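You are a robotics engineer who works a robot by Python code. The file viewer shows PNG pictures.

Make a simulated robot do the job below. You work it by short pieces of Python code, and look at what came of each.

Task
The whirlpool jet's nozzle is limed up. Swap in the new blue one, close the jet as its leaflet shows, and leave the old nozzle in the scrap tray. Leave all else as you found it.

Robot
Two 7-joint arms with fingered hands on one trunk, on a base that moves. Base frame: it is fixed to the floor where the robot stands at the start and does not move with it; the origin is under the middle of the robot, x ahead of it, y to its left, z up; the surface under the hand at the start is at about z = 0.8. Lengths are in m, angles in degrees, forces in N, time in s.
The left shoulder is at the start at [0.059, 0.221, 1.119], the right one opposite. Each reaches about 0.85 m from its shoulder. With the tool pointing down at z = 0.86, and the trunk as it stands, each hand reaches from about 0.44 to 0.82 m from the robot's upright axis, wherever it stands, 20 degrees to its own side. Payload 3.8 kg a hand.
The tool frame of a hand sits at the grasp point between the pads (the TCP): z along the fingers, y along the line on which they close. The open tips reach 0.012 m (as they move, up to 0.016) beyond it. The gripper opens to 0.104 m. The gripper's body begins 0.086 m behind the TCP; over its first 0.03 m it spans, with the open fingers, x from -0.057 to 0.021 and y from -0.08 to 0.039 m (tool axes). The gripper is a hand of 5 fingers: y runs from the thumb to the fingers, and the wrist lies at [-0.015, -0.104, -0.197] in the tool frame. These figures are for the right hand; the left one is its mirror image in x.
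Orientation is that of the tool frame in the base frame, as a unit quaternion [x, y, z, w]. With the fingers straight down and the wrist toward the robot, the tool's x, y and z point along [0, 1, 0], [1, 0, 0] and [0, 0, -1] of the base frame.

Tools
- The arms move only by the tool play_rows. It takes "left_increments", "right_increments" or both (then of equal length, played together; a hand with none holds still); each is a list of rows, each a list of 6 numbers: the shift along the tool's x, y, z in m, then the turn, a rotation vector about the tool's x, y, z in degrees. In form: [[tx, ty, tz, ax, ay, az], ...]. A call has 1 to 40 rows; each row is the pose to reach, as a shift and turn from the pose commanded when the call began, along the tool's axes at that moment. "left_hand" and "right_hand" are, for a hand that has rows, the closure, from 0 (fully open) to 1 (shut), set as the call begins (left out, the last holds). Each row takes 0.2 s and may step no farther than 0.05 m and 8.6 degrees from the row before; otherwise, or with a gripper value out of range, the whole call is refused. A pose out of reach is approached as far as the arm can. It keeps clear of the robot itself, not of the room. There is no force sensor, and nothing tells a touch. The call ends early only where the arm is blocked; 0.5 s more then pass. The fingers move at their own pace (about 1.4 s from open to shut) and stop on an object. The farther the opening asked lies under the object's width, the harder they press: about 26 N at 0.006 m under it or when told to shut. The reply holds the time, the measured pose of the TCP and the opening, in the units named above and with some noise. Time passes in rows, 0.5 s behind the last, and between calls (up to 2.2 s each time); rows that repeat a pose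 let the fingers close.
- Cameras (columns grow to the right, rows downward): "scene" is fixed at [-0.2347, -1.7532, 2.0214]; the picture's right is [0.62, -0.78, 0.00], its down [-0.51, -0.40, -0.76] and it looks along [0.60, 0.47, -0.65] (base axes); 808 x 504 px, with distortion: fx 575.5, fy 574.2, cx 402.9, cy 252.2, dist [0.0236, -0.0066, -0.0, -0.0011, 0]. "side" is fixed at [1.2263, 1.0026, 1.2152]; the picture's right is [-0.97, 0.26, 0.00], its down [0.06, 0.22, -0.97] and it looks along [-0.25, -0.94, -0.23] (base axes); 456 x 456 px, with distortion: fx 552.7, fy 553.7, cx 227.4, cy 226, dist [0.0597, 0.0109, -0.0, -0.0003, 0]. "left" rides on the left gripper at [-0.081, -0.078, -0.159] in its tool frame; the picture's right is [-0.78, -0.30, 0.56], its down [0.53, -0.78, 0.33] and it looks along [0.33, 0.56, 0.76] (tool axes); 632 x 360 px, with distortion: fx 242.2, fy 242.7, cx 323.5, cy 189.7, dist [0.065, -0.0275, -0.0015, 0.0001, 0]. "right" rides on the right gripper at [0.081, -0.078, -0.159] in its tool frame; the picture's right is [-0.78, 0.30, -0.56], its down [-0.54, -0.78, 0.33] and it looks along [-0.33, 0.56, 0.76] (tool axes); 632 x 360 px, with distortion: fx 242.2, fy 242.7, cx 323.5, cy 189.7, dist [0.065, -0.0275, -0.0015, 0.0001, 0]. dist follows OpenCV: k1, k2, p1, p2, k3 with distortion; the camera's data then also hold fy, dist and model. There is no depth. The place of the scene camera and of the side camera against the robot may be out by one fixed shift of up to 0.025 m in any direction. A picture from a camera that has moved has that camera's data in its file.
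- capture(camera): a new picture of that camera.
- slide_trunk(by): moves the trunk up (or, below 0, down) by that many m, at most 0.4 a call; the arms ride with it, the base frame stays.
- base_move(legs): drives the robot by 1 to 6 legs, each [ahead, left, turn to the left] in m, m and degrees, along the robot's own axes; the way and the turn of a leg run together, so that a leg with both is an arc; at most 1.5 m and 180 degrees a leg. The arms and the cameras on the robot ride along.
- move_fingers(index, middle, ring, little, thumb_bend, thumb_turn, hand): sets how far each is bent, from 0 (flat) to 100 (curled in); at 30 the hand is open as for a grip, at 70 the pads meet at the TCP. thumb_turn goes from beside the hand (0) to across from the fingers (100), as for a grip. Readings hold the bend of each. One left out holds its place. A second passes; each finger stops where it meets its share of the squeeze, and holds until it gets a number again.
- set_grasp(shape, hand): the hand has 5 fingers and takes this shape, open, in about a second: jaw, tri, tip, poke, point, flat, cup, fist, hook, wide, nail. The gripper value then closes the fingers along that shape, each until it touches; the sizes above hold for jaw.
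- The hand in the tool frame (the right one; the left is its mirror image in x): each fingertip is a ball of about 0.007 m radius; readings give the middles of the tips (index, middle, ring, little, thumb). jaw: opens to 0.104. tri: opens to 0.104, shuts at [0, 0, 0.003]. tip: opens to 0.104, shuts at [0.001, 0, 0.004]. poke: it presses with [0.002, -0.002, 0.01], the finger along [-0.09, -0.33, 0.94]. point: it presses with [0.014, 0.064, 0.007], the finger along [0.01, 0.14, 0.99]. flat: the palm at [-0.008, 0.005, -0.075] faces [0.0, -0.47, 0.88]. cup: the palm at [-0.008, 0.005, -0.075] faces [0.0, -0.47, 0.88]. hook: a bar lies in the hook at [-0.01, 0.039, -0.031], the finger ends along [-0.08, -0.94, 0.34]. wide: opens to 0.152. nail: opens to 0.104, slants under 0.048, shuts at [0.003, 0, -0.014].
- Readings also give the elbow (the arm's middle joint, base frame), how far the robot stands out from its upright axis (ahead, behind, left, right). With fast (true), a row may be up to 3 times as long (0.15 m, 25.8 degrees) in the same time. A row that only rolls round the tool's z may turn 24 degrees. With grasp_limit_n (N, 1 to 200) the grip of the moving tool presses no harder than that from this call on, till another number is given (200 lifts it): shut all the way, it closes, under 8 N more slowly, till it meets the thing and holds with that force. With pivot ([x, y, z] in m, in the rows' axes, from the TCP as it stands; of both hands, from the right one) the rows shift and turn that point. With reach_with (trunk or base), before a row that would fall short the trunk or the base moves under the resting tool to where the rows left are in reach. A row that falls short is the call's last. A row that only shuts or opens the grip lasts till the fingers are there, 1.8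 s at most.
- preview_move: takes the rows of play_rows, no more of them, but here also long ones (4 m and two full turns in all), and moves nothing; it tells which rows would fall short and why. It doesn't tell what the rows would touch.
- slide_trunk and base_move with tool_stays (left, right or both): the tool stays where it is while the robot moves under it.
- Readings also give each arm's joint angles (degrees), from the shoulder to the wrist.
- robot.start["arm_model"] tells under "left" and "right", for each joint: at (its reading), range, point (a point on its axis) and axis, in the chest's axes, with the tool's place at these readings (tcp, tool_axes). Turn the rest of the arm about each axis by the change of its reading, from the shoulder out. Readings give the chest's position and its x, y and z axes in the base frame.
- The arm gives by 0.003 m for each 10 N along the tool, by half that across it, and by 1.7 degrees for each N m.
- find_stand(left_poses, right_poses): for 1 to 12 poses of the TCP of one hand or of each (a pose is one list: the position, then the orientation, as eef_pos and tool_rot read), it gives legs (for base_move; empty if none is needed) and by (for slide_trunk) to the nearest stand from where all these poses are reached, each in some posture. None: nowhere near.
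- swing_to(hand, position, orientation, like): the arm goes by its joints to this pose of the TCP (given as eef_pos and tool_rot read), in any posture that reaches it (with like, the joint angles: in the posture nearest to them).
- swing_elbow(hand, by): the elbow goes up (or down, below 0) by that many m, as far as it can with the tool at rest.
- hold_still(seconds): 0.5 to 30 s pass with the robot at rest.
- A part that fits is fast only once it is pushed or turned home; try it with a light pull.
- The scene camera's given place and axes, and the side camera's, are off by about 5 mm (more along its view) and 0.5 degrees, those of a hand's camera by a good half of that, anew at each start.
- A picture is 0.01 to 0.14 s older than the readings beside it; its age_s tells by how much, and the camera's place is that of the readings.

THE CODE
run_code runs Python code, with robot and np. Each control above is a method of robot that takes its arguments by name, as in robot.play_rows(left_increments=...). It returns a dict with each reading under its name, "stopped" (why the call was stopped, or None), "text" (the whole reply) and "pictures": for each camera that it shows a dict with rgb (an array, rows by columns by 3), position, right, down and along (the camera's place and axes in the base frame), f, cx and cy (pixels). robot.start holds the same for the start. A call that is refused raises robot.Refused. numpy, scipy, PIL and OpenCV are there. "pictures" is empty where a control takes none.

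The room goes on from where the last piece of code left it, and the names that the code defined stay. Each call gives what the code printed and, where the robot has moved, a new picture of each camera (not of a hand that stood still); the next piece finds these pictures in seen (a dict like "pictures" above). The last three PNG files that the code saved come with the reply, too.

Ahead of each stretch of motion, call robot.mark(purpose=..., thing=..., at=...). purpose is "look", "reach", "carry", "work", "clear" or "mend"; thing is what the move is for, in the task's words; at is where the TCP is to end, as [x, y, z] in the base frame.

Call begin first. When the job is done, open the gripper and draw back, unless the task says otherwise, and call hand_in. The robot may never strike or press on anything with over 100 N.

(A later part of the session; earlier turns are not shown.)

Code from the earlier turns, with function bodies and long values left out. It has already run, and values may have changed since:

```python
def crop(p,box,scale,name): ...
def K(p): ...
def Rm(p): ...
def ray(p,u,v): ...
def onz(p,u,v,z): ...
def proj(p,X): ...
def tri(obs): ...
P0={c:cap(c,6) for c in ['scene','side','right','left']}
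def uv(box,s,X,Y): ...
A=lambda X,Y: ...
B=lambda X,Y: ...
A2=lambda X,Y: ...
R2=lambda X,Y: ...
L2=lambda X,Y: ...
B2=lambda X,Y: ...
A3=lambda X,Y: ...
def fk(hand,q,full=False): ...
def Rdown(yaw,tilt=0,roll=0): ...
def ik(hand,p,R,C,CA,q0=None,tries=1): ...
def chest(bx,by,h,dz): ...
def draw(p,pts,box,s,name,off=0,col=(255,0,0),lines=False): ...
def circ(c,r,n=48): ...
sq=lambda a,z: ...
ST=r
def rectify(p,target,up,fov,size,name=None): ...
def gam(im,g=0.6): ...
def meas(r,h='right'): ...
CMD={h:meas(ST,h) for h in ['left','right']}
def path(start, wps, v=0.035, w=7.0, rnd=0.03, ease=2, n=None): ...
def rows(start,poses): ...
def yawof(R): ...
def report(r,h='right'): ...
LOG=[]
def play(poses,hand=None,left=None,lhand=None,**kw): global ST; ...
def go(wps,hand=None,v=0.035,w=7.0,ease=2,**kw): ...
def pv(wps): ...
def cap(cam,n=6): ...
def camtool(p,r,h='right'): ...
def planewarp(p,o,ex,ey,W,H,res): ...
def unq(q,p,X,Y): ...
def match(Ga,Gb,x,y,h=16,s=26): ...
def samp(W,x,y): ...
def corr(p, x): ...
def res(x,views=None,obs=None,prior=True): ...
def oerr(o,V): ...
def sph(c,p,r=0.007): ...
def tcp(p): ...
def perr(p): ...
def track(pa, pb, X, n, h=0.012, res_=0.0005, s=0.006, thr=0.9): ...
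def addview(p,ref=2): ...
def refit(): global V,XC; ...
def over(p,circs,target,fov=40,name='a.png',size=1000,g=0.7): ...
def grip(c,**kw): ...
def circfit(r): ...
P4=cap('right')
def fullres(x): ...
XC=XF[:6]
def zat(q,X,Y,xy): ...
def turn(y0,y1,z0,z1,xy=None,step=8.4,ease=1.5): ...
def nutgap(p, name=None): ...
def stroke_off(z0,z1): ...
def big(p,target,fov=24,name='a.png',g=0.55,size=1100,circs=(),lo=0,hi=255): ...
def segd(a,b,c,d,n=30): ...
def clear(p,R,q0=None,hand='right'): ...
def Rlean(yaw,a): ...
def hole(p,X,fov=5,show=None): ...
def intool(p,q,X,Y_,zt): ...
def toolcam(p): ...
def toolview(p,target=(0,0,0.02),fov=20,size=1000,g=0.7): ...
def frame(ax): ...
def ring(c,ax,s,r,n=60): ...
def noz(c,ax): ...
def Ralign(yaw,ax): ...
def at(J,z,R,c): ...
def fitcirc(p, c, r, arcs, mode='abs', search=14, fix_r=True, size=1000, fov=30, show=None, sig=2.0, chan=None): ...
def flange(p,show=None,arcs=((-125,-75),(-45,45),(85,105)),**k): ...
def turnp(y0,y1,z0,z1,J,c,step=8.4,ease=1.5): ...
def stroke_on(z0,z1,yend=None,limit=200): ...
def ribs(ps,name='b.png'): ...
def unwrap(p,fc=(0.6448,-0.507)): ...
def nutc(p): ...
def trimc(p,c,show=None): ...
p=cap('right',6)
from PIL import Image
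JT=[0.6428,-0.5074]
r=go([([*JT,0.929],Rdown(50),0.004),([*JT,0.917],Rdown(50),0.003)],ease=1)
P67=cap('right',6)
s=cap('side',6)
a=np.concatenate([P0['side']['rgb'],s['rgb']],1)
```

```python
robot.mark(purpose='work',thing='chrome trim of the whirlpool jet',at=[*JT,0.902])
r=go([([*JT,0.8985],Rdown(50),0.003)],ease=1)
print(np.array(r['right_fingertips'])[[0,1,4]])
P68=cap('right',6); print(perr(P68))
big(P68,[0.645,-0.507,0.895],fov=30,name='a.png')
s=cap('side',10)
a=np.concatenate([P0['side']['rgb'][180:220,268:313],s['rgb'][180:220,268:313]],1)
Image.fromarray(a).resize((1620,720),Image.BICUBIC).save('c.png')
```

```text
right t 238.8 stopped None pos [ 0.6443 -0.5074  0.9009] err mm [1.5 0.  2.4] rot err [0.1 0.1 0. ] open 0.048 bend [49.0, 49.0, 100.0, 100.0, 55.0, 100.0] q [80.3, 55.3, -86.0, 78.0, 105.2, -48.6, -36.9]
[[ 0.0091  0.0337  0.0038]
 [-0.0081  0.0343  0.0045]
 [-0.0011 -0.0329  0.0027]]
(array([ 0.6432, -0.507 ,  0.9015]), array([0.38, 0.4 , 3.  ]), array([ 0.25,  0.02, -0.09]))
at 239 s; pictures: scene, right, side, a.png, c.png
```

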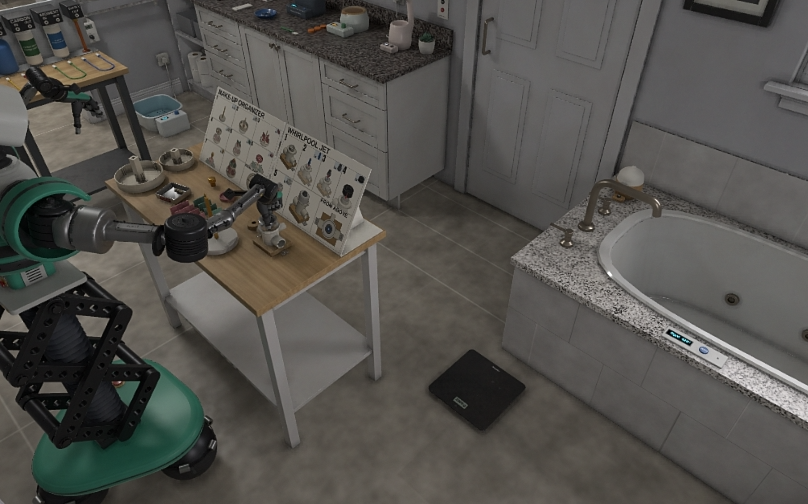

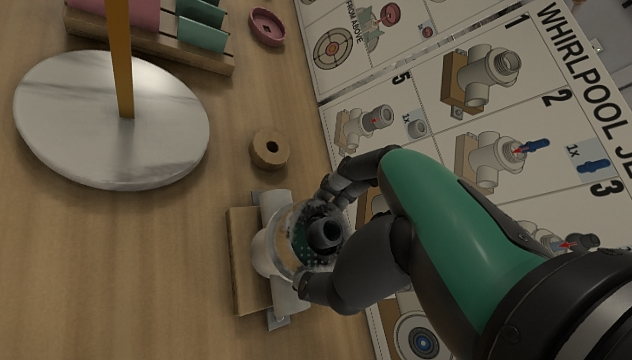

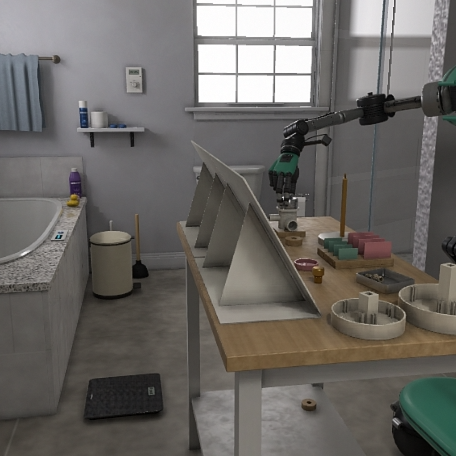

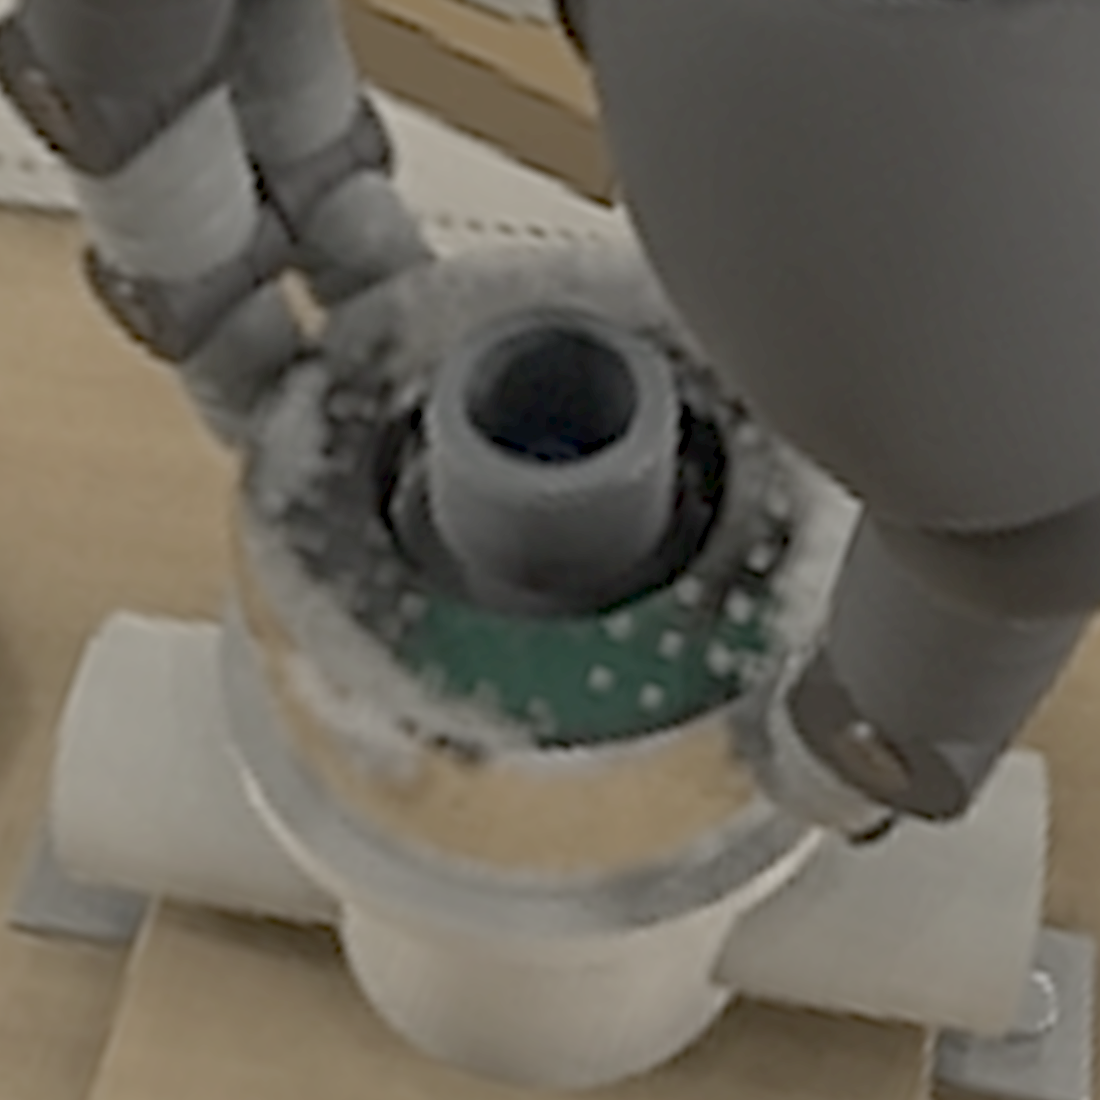

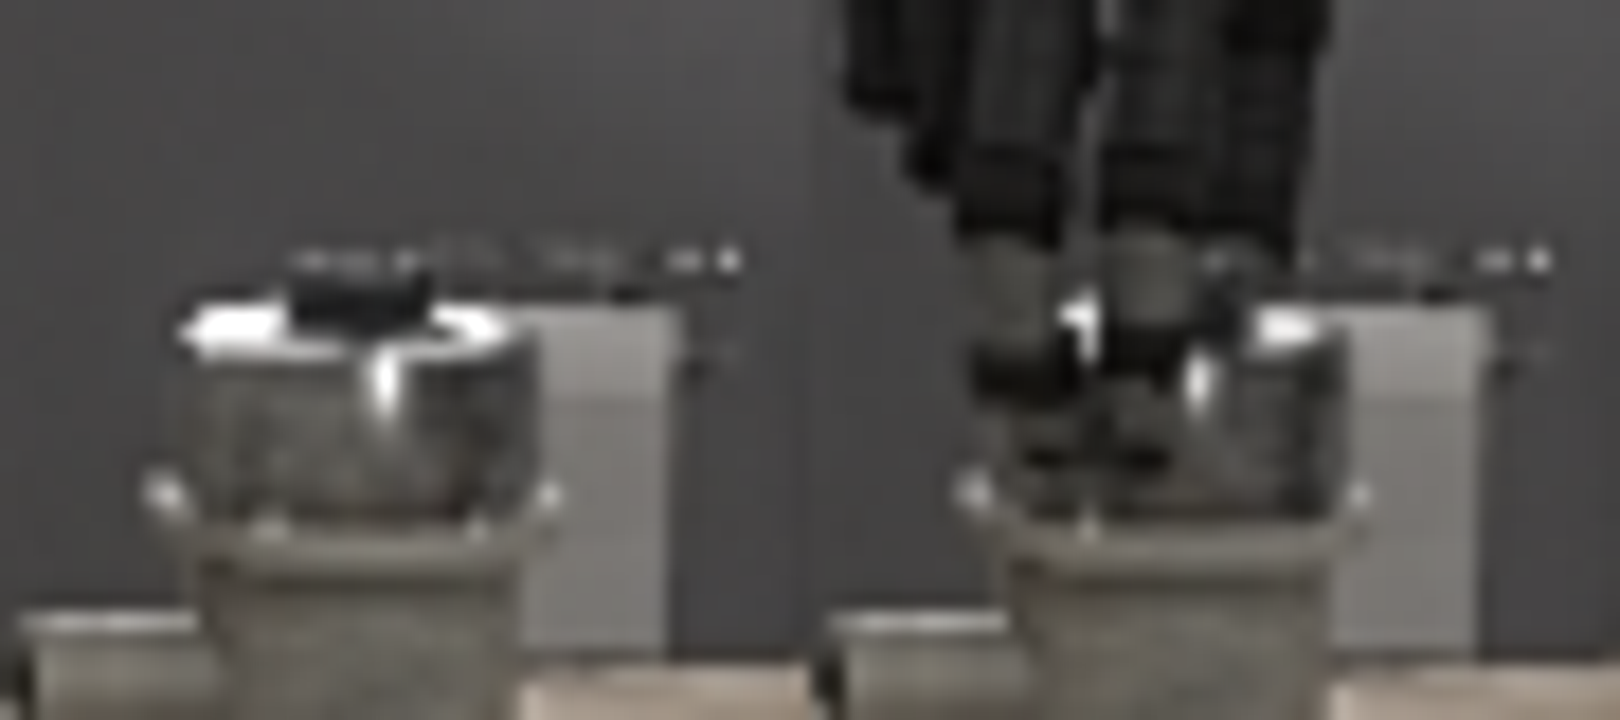

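```python
print(tcp(P4)[0],tcp(P68)[0])
qs=[]
for p in (P4,P68):
    q=rectify(corr(p,XC),[0.645,-0.507,0.895],[0,0,1],24,800); qs.append(gam(q['rgb'].astype(float),0.55))
Image.fromarray(np.concatenate(qs,1).astype(np.uint8)).save('cmp.png')
for i,l in enumerate(LOG[:14]):
    print(i,l.get('time_s',l.get('time')),np.round(l.get('right_eef_pos',[0]),4),l.get('right_gripper_opening',l.get('right_opening')))
print(LOG[0].keys())
```

```text
[ 0.6469 -0.5057  0.9055] [ 0.6432 -0.507   0.9015]
0 8.0 [ 0.6348 -0.5009  0.9658] 0.1016
1 9.5 [ 0.6461 -0.5056  0.904 ] 0.0947
2 11.6 [ 0.6461 -0.5056  0.9042] 0.0578
3 12.9 [ 0.6489 -0.5066  0.9124] 0.0462
4 16.1 [ 0.6098 -0.666   0.8349] 0.0457
5 17.2 [ 0.6109 -0.6656  0.8234] 0.0459
6 18.9 [ 0.6104 -0.6661  0.8229] 0.0778
7 23.1 [ 0.6456 -0.5075  0.9339] 0.0777
8 24.1 [ 0.6435 -0.5057  0.8976] 0.0777
9 25.8 [ 0.6435 -0.5053  0.8979] 0.044
10 30.6 [ 0.6437 -0.5058  0.9   ] 0.0386
11 32.3 [ 0.6433 -0.506   0.9011] 0.0772
12 35.6 [ 0.644  -0.5081  0.8997] 0.0772
13 37.7 [ 0.6438 -0.5085  0.8994] 0.0393
dict_keys(['stopped', 'text', 'time', 'left_eef_pos', 'left_tool_rot', 'left_opening', 'left_shape', 'left_bend', 'left_fingertips', 'left_joint angles', 'left_elbow', 'right_eef_pos', 'right_tool_rot', 'right_opening', 'right_shape', 'right_bend', 'right_fingertips', 'right_joint angles', 'right_elbow', "right joints allow a turn about the tool's z of", 'trunk travel left (down, up)', 'robot x, y, heading', 'stands out', 'chest position', 'chest axes'])
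at 239 s; pictures: cmp.png
```

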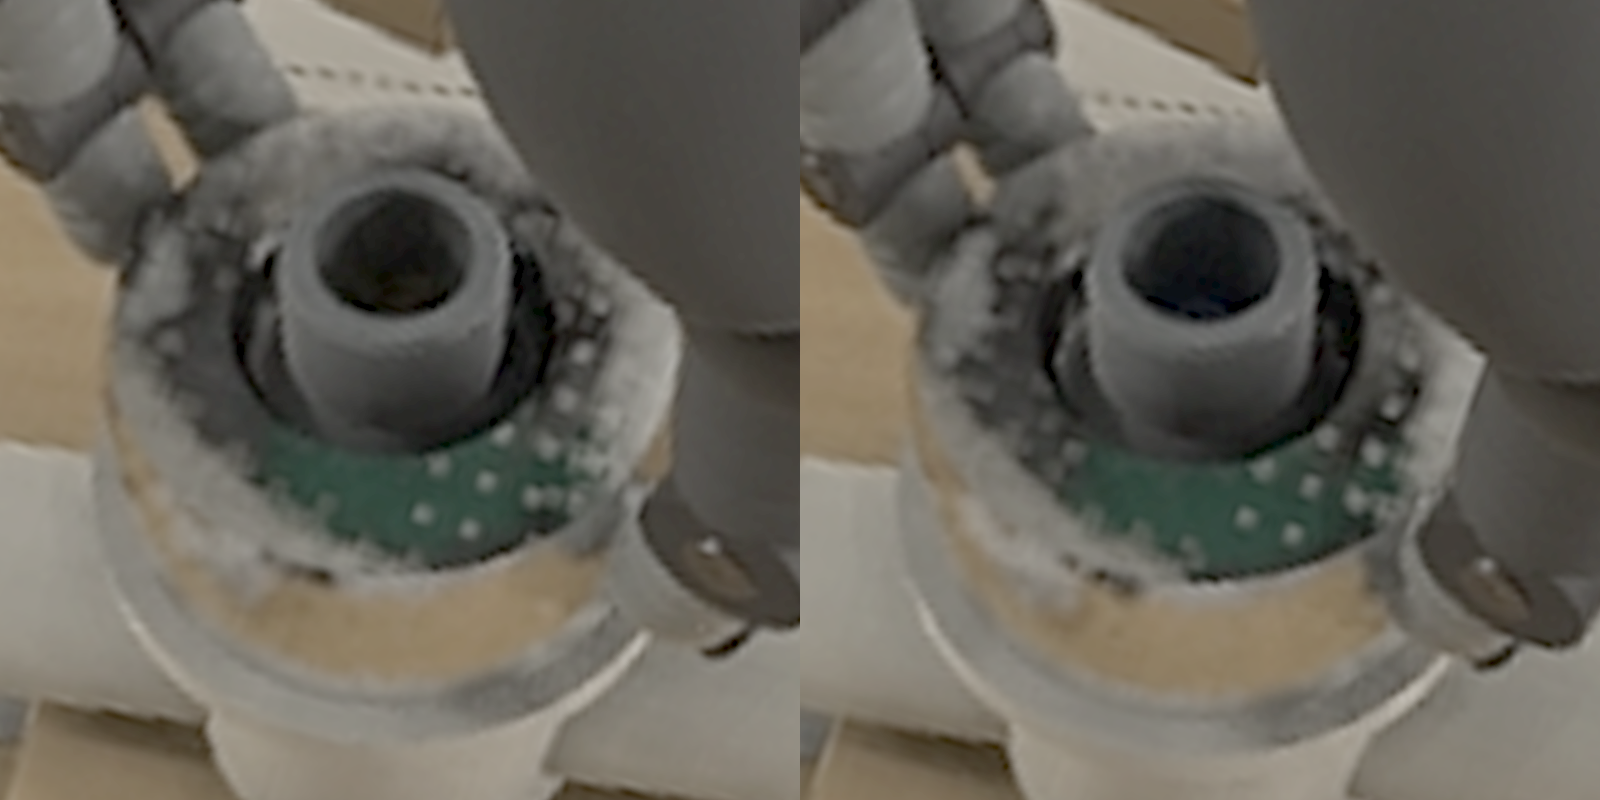

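```python
robot.mark(purpose='work',thing='chrome trim of the whirlpool jet',at=[*JT,0.902])
r=go([([*JT,0.8955],Rdown(50),0.002)],ease=1)
Pa=cap('right',6); print(perr(Pa))
r=go([([*JT,0.9040],Rdown(50),0.003)],ease=1)
P69=cap('right',6); print(perr(P69))
print(np.array(r['right_fingertips'])[[0,1,4]])
qs=[]
for p in (Pa,P69):
    q=rectify(corr(p,XC),[0.645,-0.507,0.895],[0,0,1],24,800); qs.append(gam(q['rgb'].astype(float),0.55))
Image.fromarray(np.concatenate(qs,1).astype(np.uint8)).save('cmp.png')
```

```text
right t 239.6 stopped None pos [ 0.6445 -0.5072  0.9006] err mm [1.7 0.2 5.1] rot err [0.3 0.  0. ] open 0.0481 bend [50.0, 50.0, 100.0, 100.0, 55.0, 100.0] q [80.2, 55.2, -85.9, 77.8, 105.2, -48.5, -37.0]
(array([ 0.6434, -0.5068,  0.9012]), array([0.58, 0.64, 5.72]), array([ 0.25, -0.09, -0.06]))
right t 240.7 stopped None pos [ 0.6444 -0.5065  0.9025] err mm [ 1.6  0.9 -1.5] rot err [0.1 0.2 0. ] open 0.0481 bend [49.0, 50.0, 100.0, 100.0, 55.0, 100.0] q [80.4, 55.5, -85.8, 78.4, 104.8, -49.0, -36.4]
(array([ 0.6452, -0.5069,  0.903 ]), array([ 2.38,  0.54, -1.02]), array([0.11, 0.22, 0.07]))
[[ 0.0091  0.0337  0.0038]
 [-0.0076  0.0342  0.0047]
 [ 0.0004 -0.033   0.0033]]
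at 241 s; pictures: scene, side, cmp.png
```

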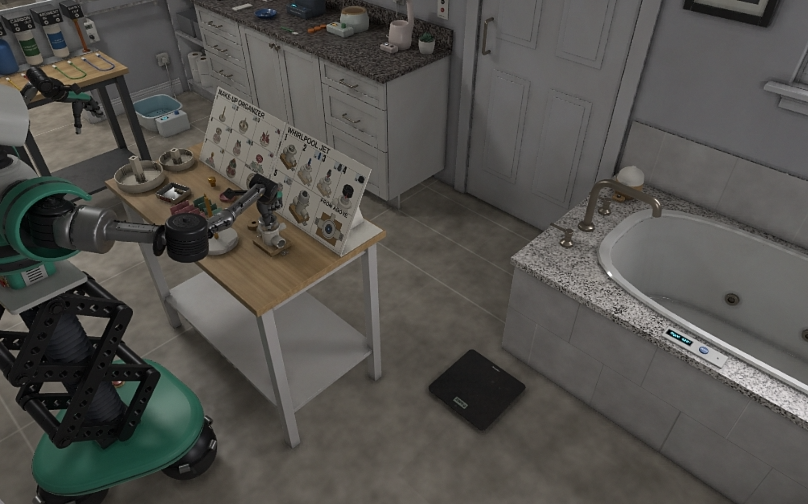

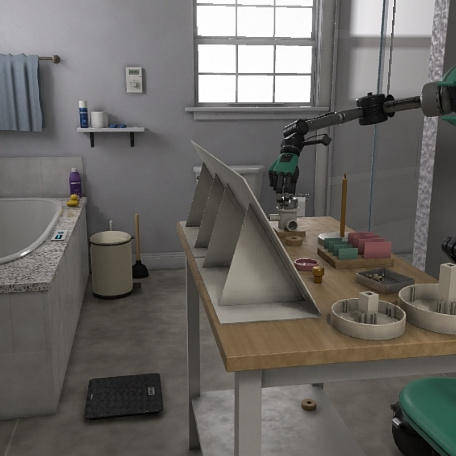

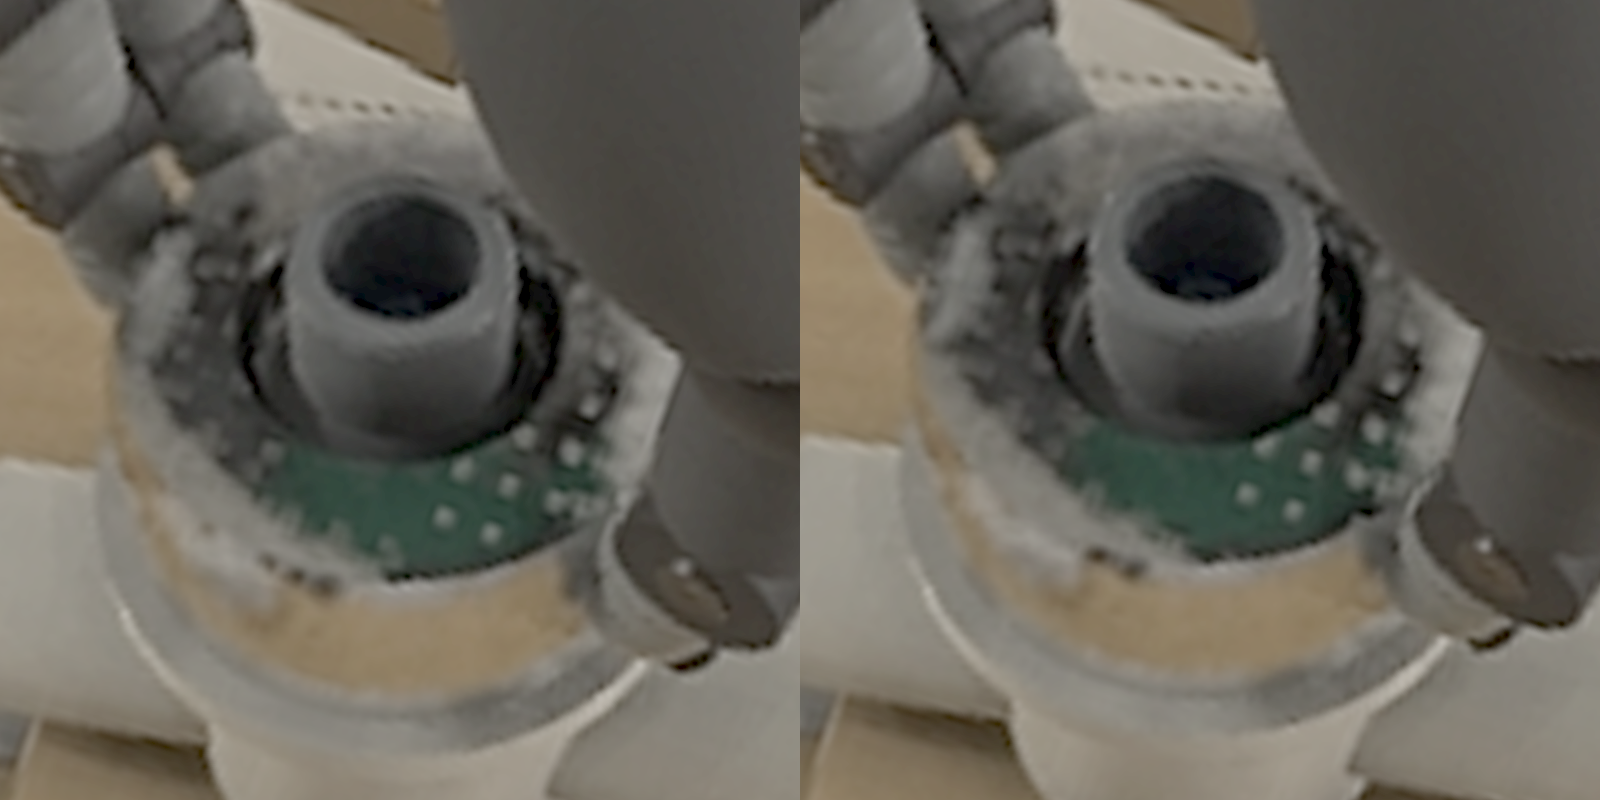

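```python
END=[0.585,-0.545,1.04]
robot.mark(purpose='clear',thing='chrome trim of the whirlpool jet',at=END)
r=play([(np.array([*JT,0.902]),Rdown(50))])
r=grip(0.0,grasp_limit_n=200)
assert r['right_opening']>0.075
r=go([([*JT,0.965],Rdown(50),0.02),(END,Rdown(50),0.03)],ease=2)
P70=cap('right',8)
big(P70,[0.645,-0.507,0.885],fov=24,name='a.png')
s=cap('side',12)
a=np.concatenate([P0['side']['rgb'][180:220,268:313],s['rgb'][180:220,268:313]],1)
Image.fromarray(a).resize((1620,720),Image.BICUBIC).save('c.png')
```

```text
right t 241.1 stopped None pos [ 0.6443 -0.5066  0.9023] err mm [1.5 0.8 0.3] rot err [0.1 0.2 0. ] open 0.0477 bend [49.0, 49.0, 100.0, 100.0, 55.0, 100.0] q [80.3, 55.5, -85.7, 78.3, 104.8, -48.9, -36.6]
right t 246.3 stopped None pos [ 0.6432 -0.5072  0.9024] err mm [0.4 0.2 0.4] rot err [0.1 0.1 0. ] open 0.0981 bend [30.0, 30.0, 95.0, 96.0, 34.0, 97.0] q [80.3, 55.6, -85.7, 78.5, 104.8, -48.9, -36.4]
[[ 0.009   0.0577  0.0027]
 [-0.0086  0.0593  0.0036]
 [ 0.0001 -0.0602  0.001 ]]
right t 248.5 stopped None pos [ 0.5858 -0.5445  1.0408] err mm [0.8 0.5 0.8] rot err [0.1 0.1 0. ] open 0.0982 bend [30.0, 30.0, 95.0, 96.0, 34.0, 97.0] q [91.5, 70.3, -80.2, 94.1, 106.8, -63.7, -29.4]
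at 249 s; pictures: scene, right, side, a.png, c.png
```

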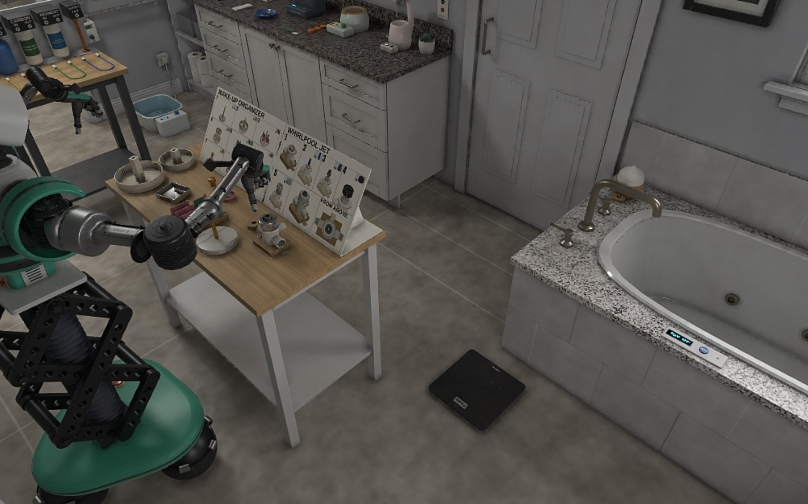

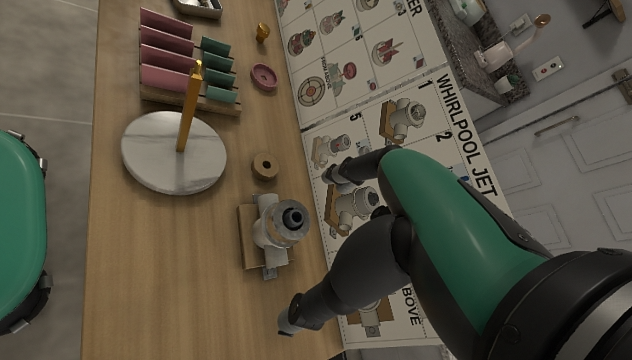

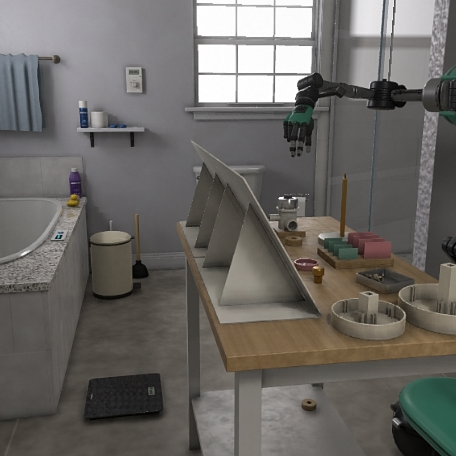

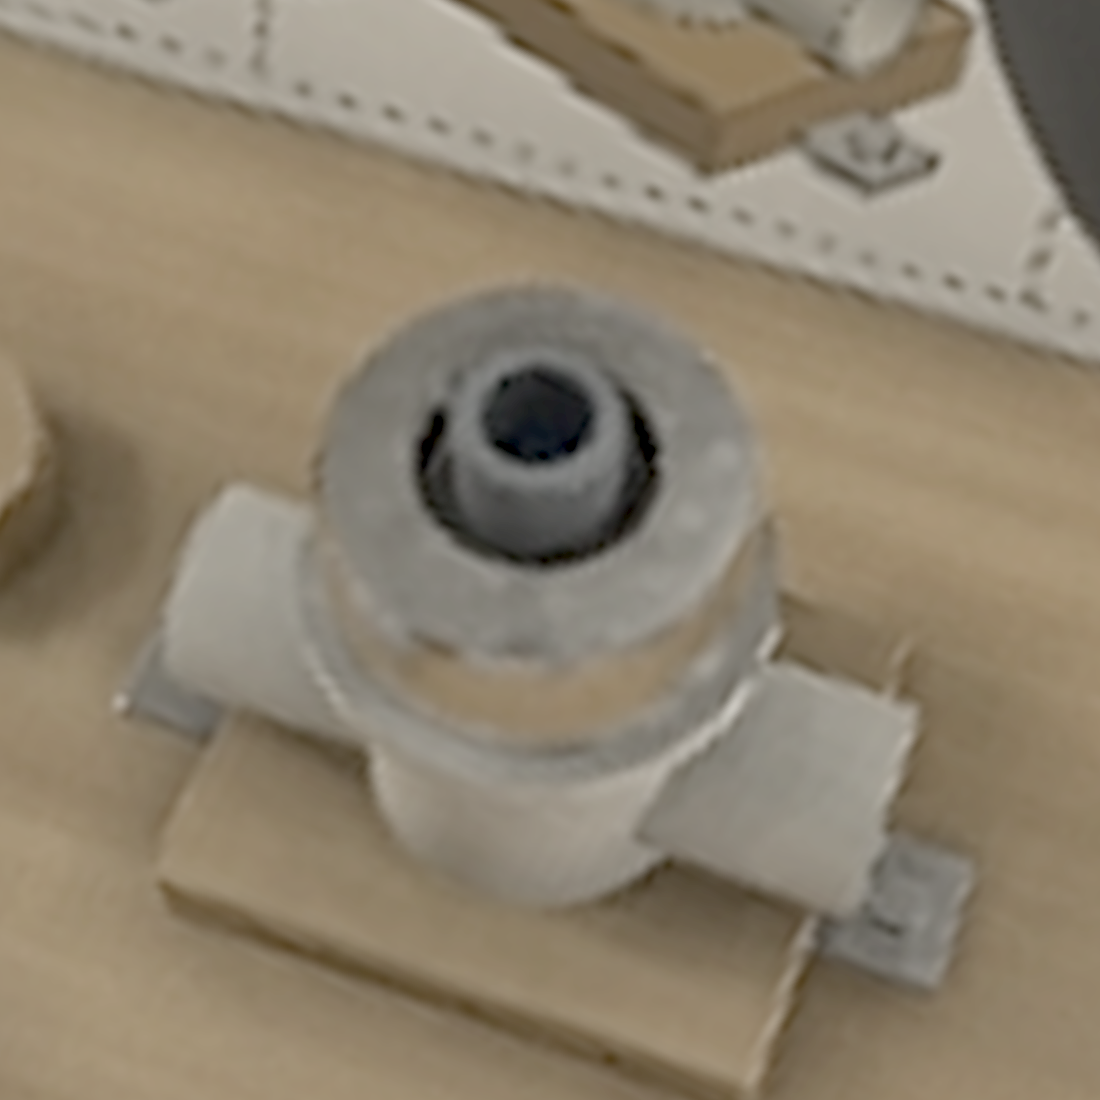

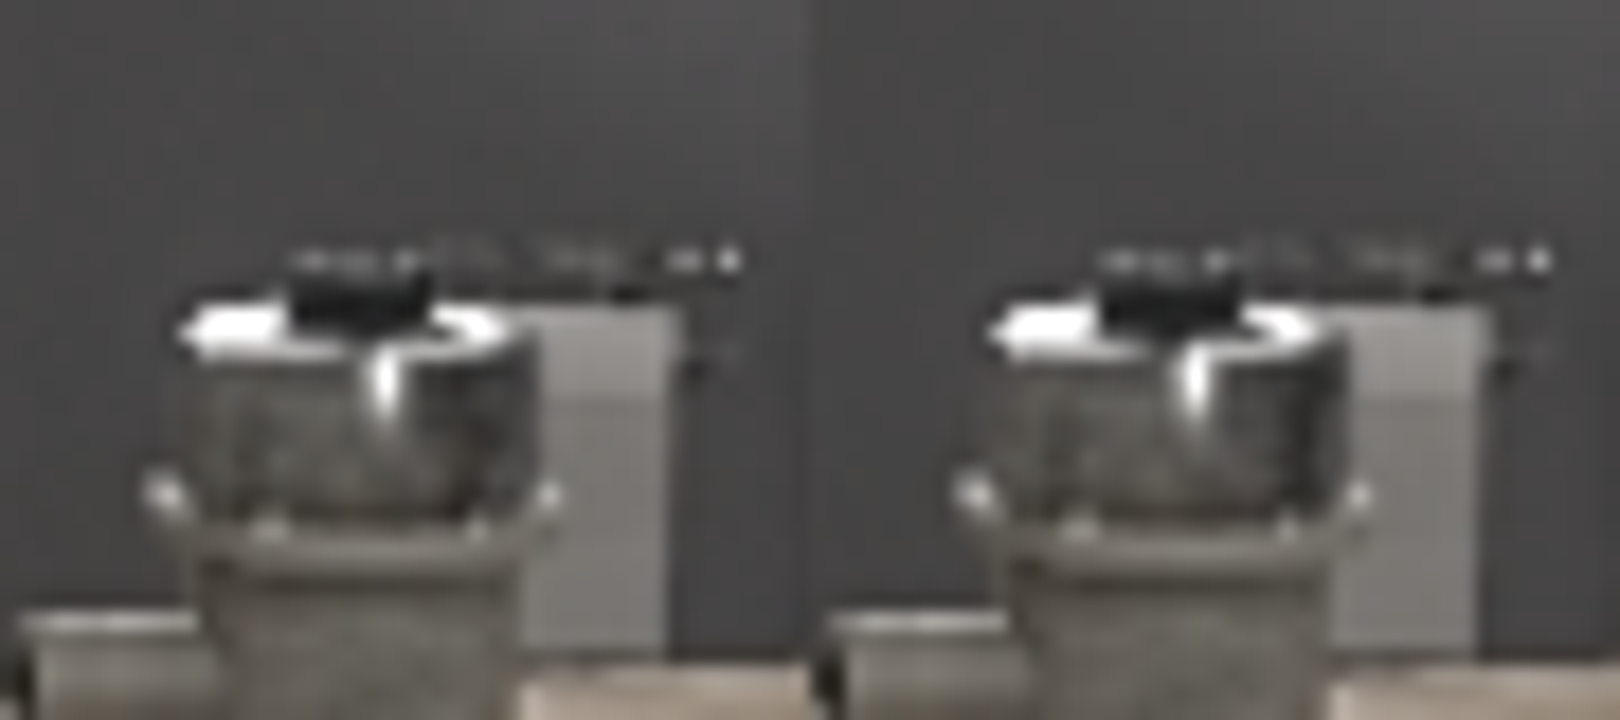

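```python
sc=cap('scene',10); s=cap('side',10); L=cap('left',8)
a=np.concatenate([P0['scene']['rgb'][130:320,95:395],sc['rgb'][130:320,95:395]],1)
Image.fromarray(a).resize((1800,570),Image.BICUBIC).save('cmp.png')
a=np.concatenate([P0['side']['rgb'][165:350,256:456],s['rgb'][165:350,256:456]],1)
Image.fromarray(a).resize((1800,832),Image.BICUBIC).save('c.png')
Image.fromarray(L['rgb']).resize((1580,900),Image.BICUBIC).save('l.png')
print(ST['left_opening'],ST['right_opening'])
```

```text
0.1036 0.0982
at 249 s; pictures: cmp.png, c.png, l.png
```

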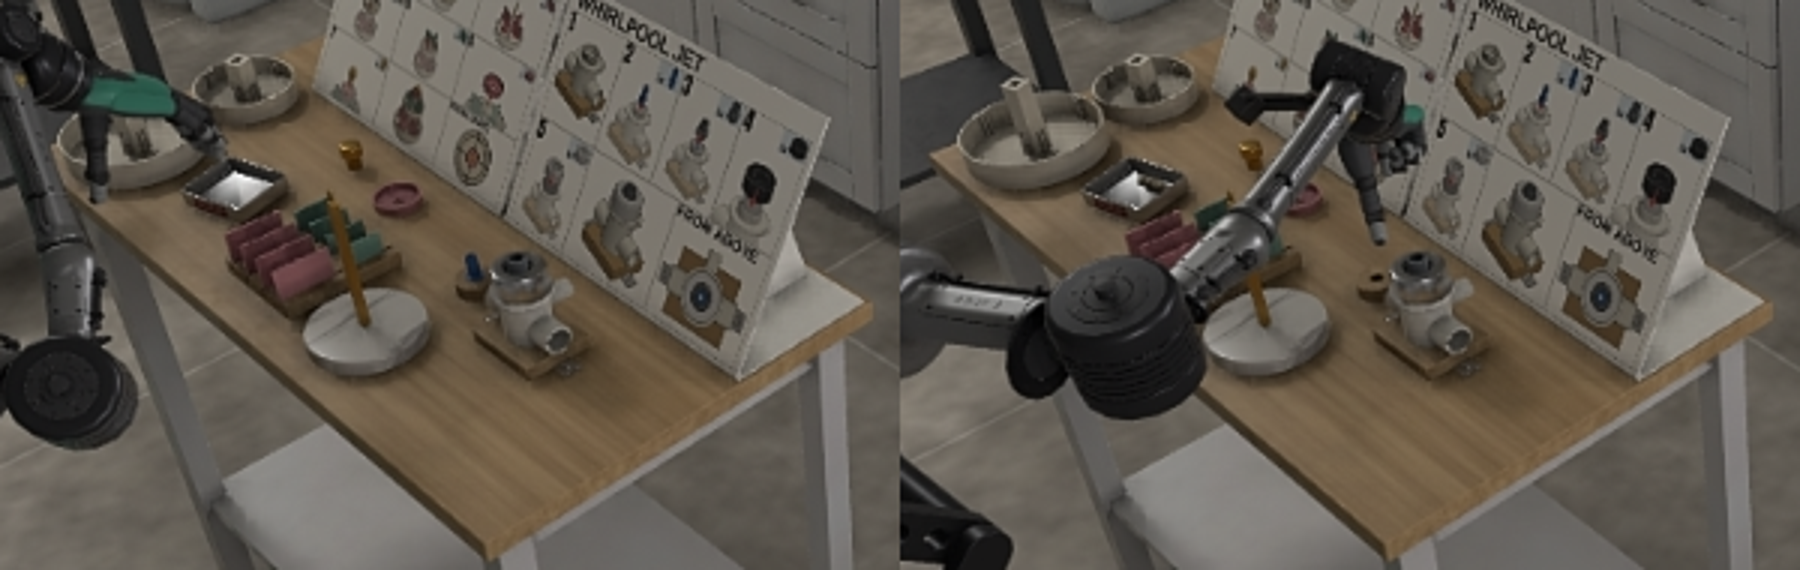

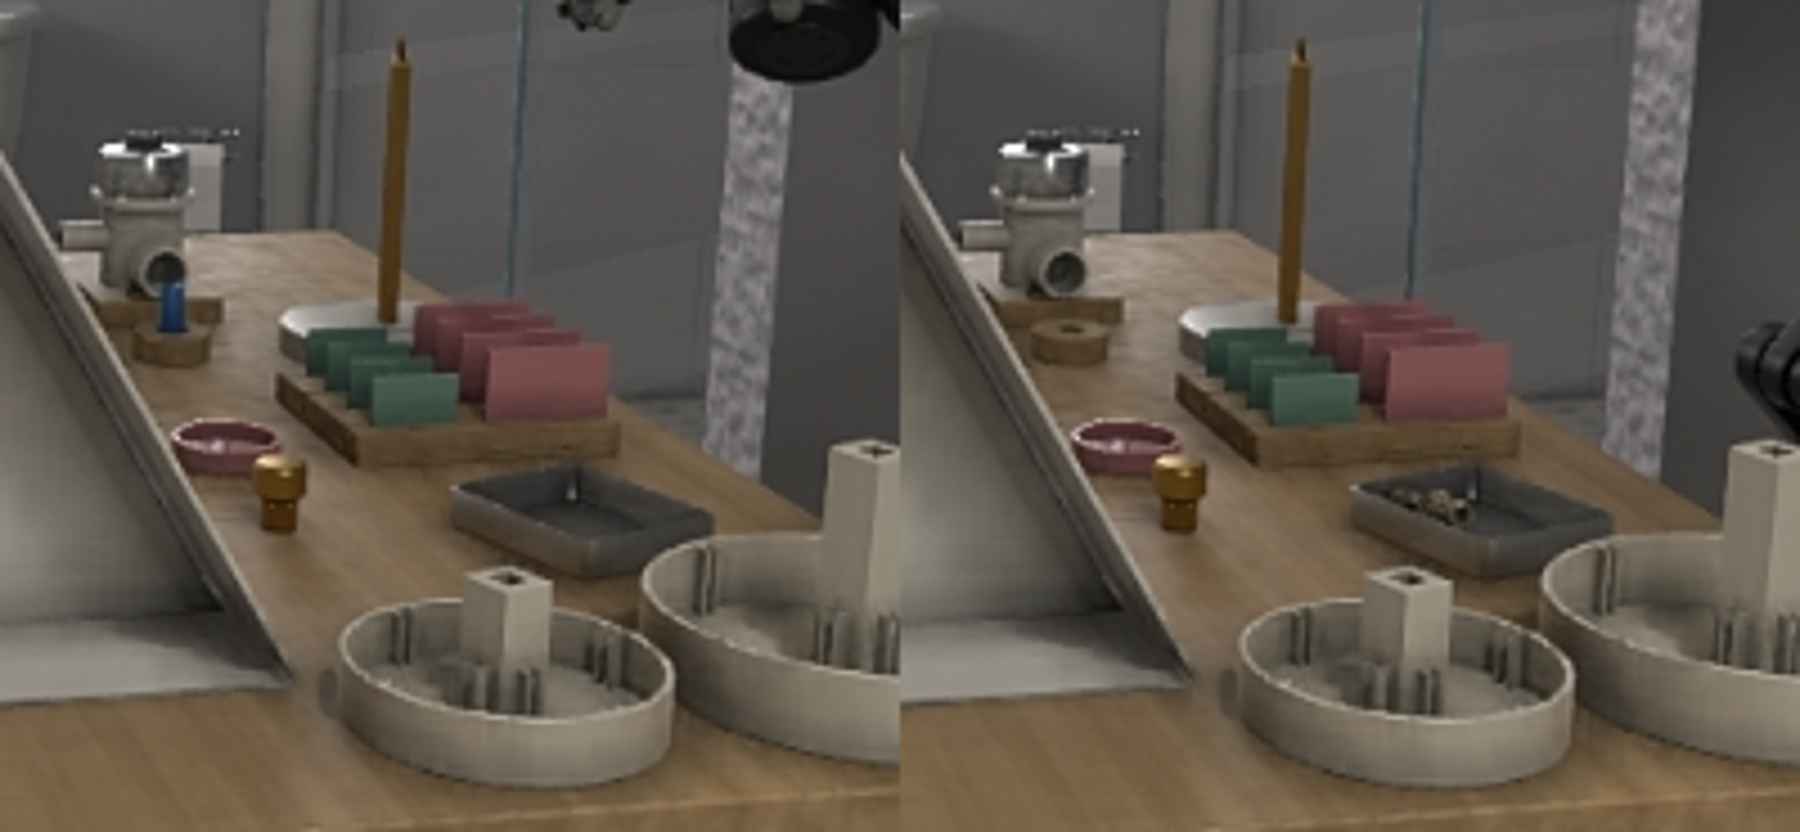

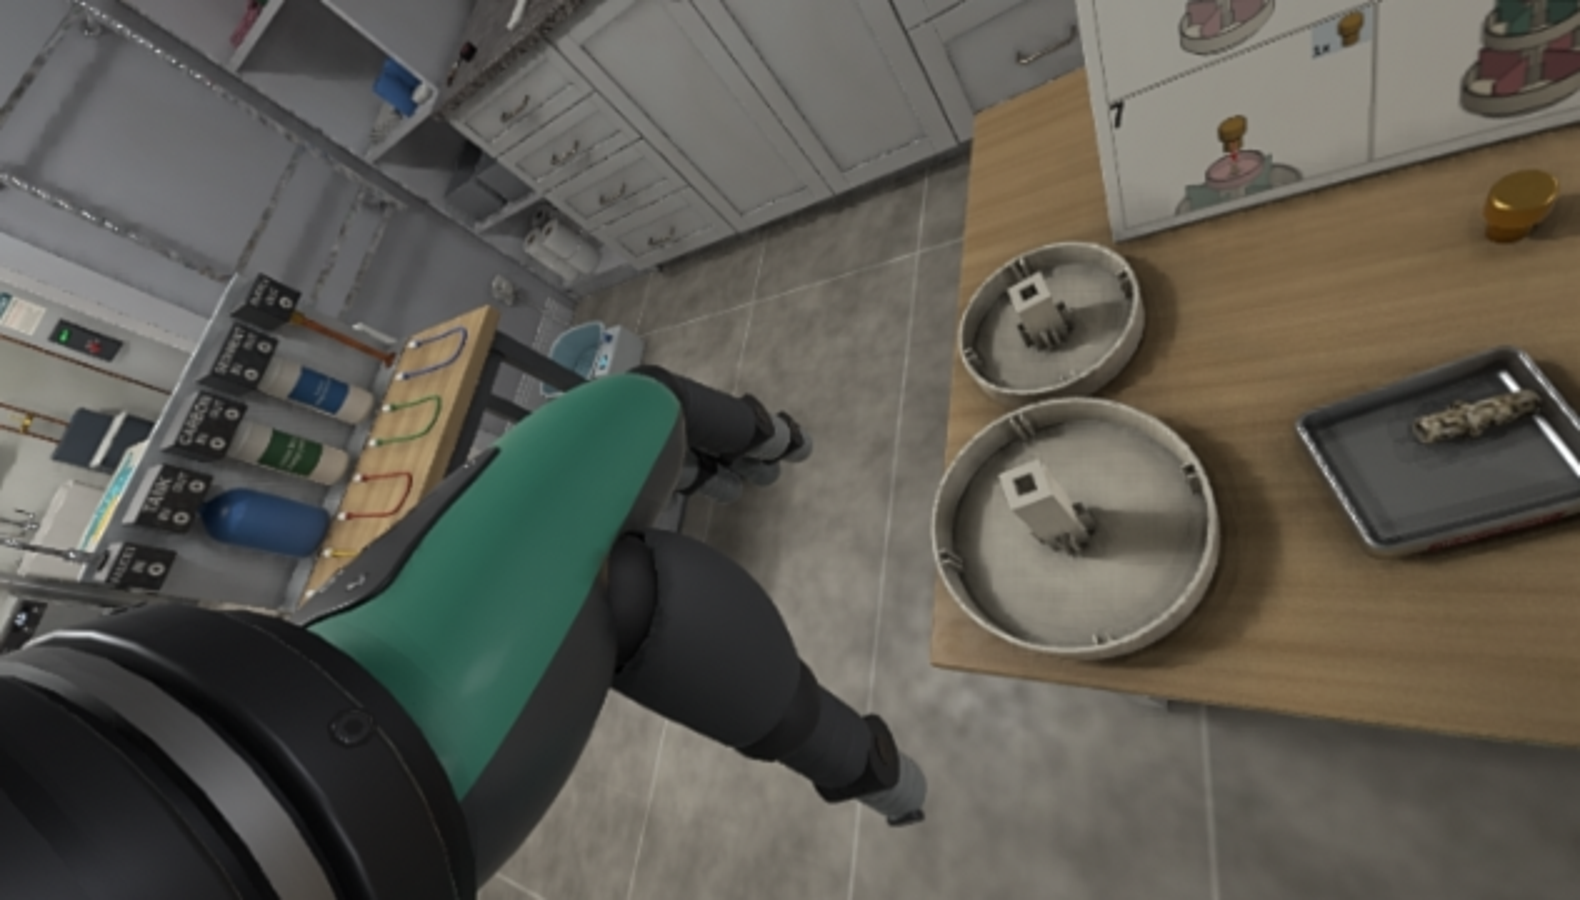

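Request:
hand_in()

```text
Handed in.
```

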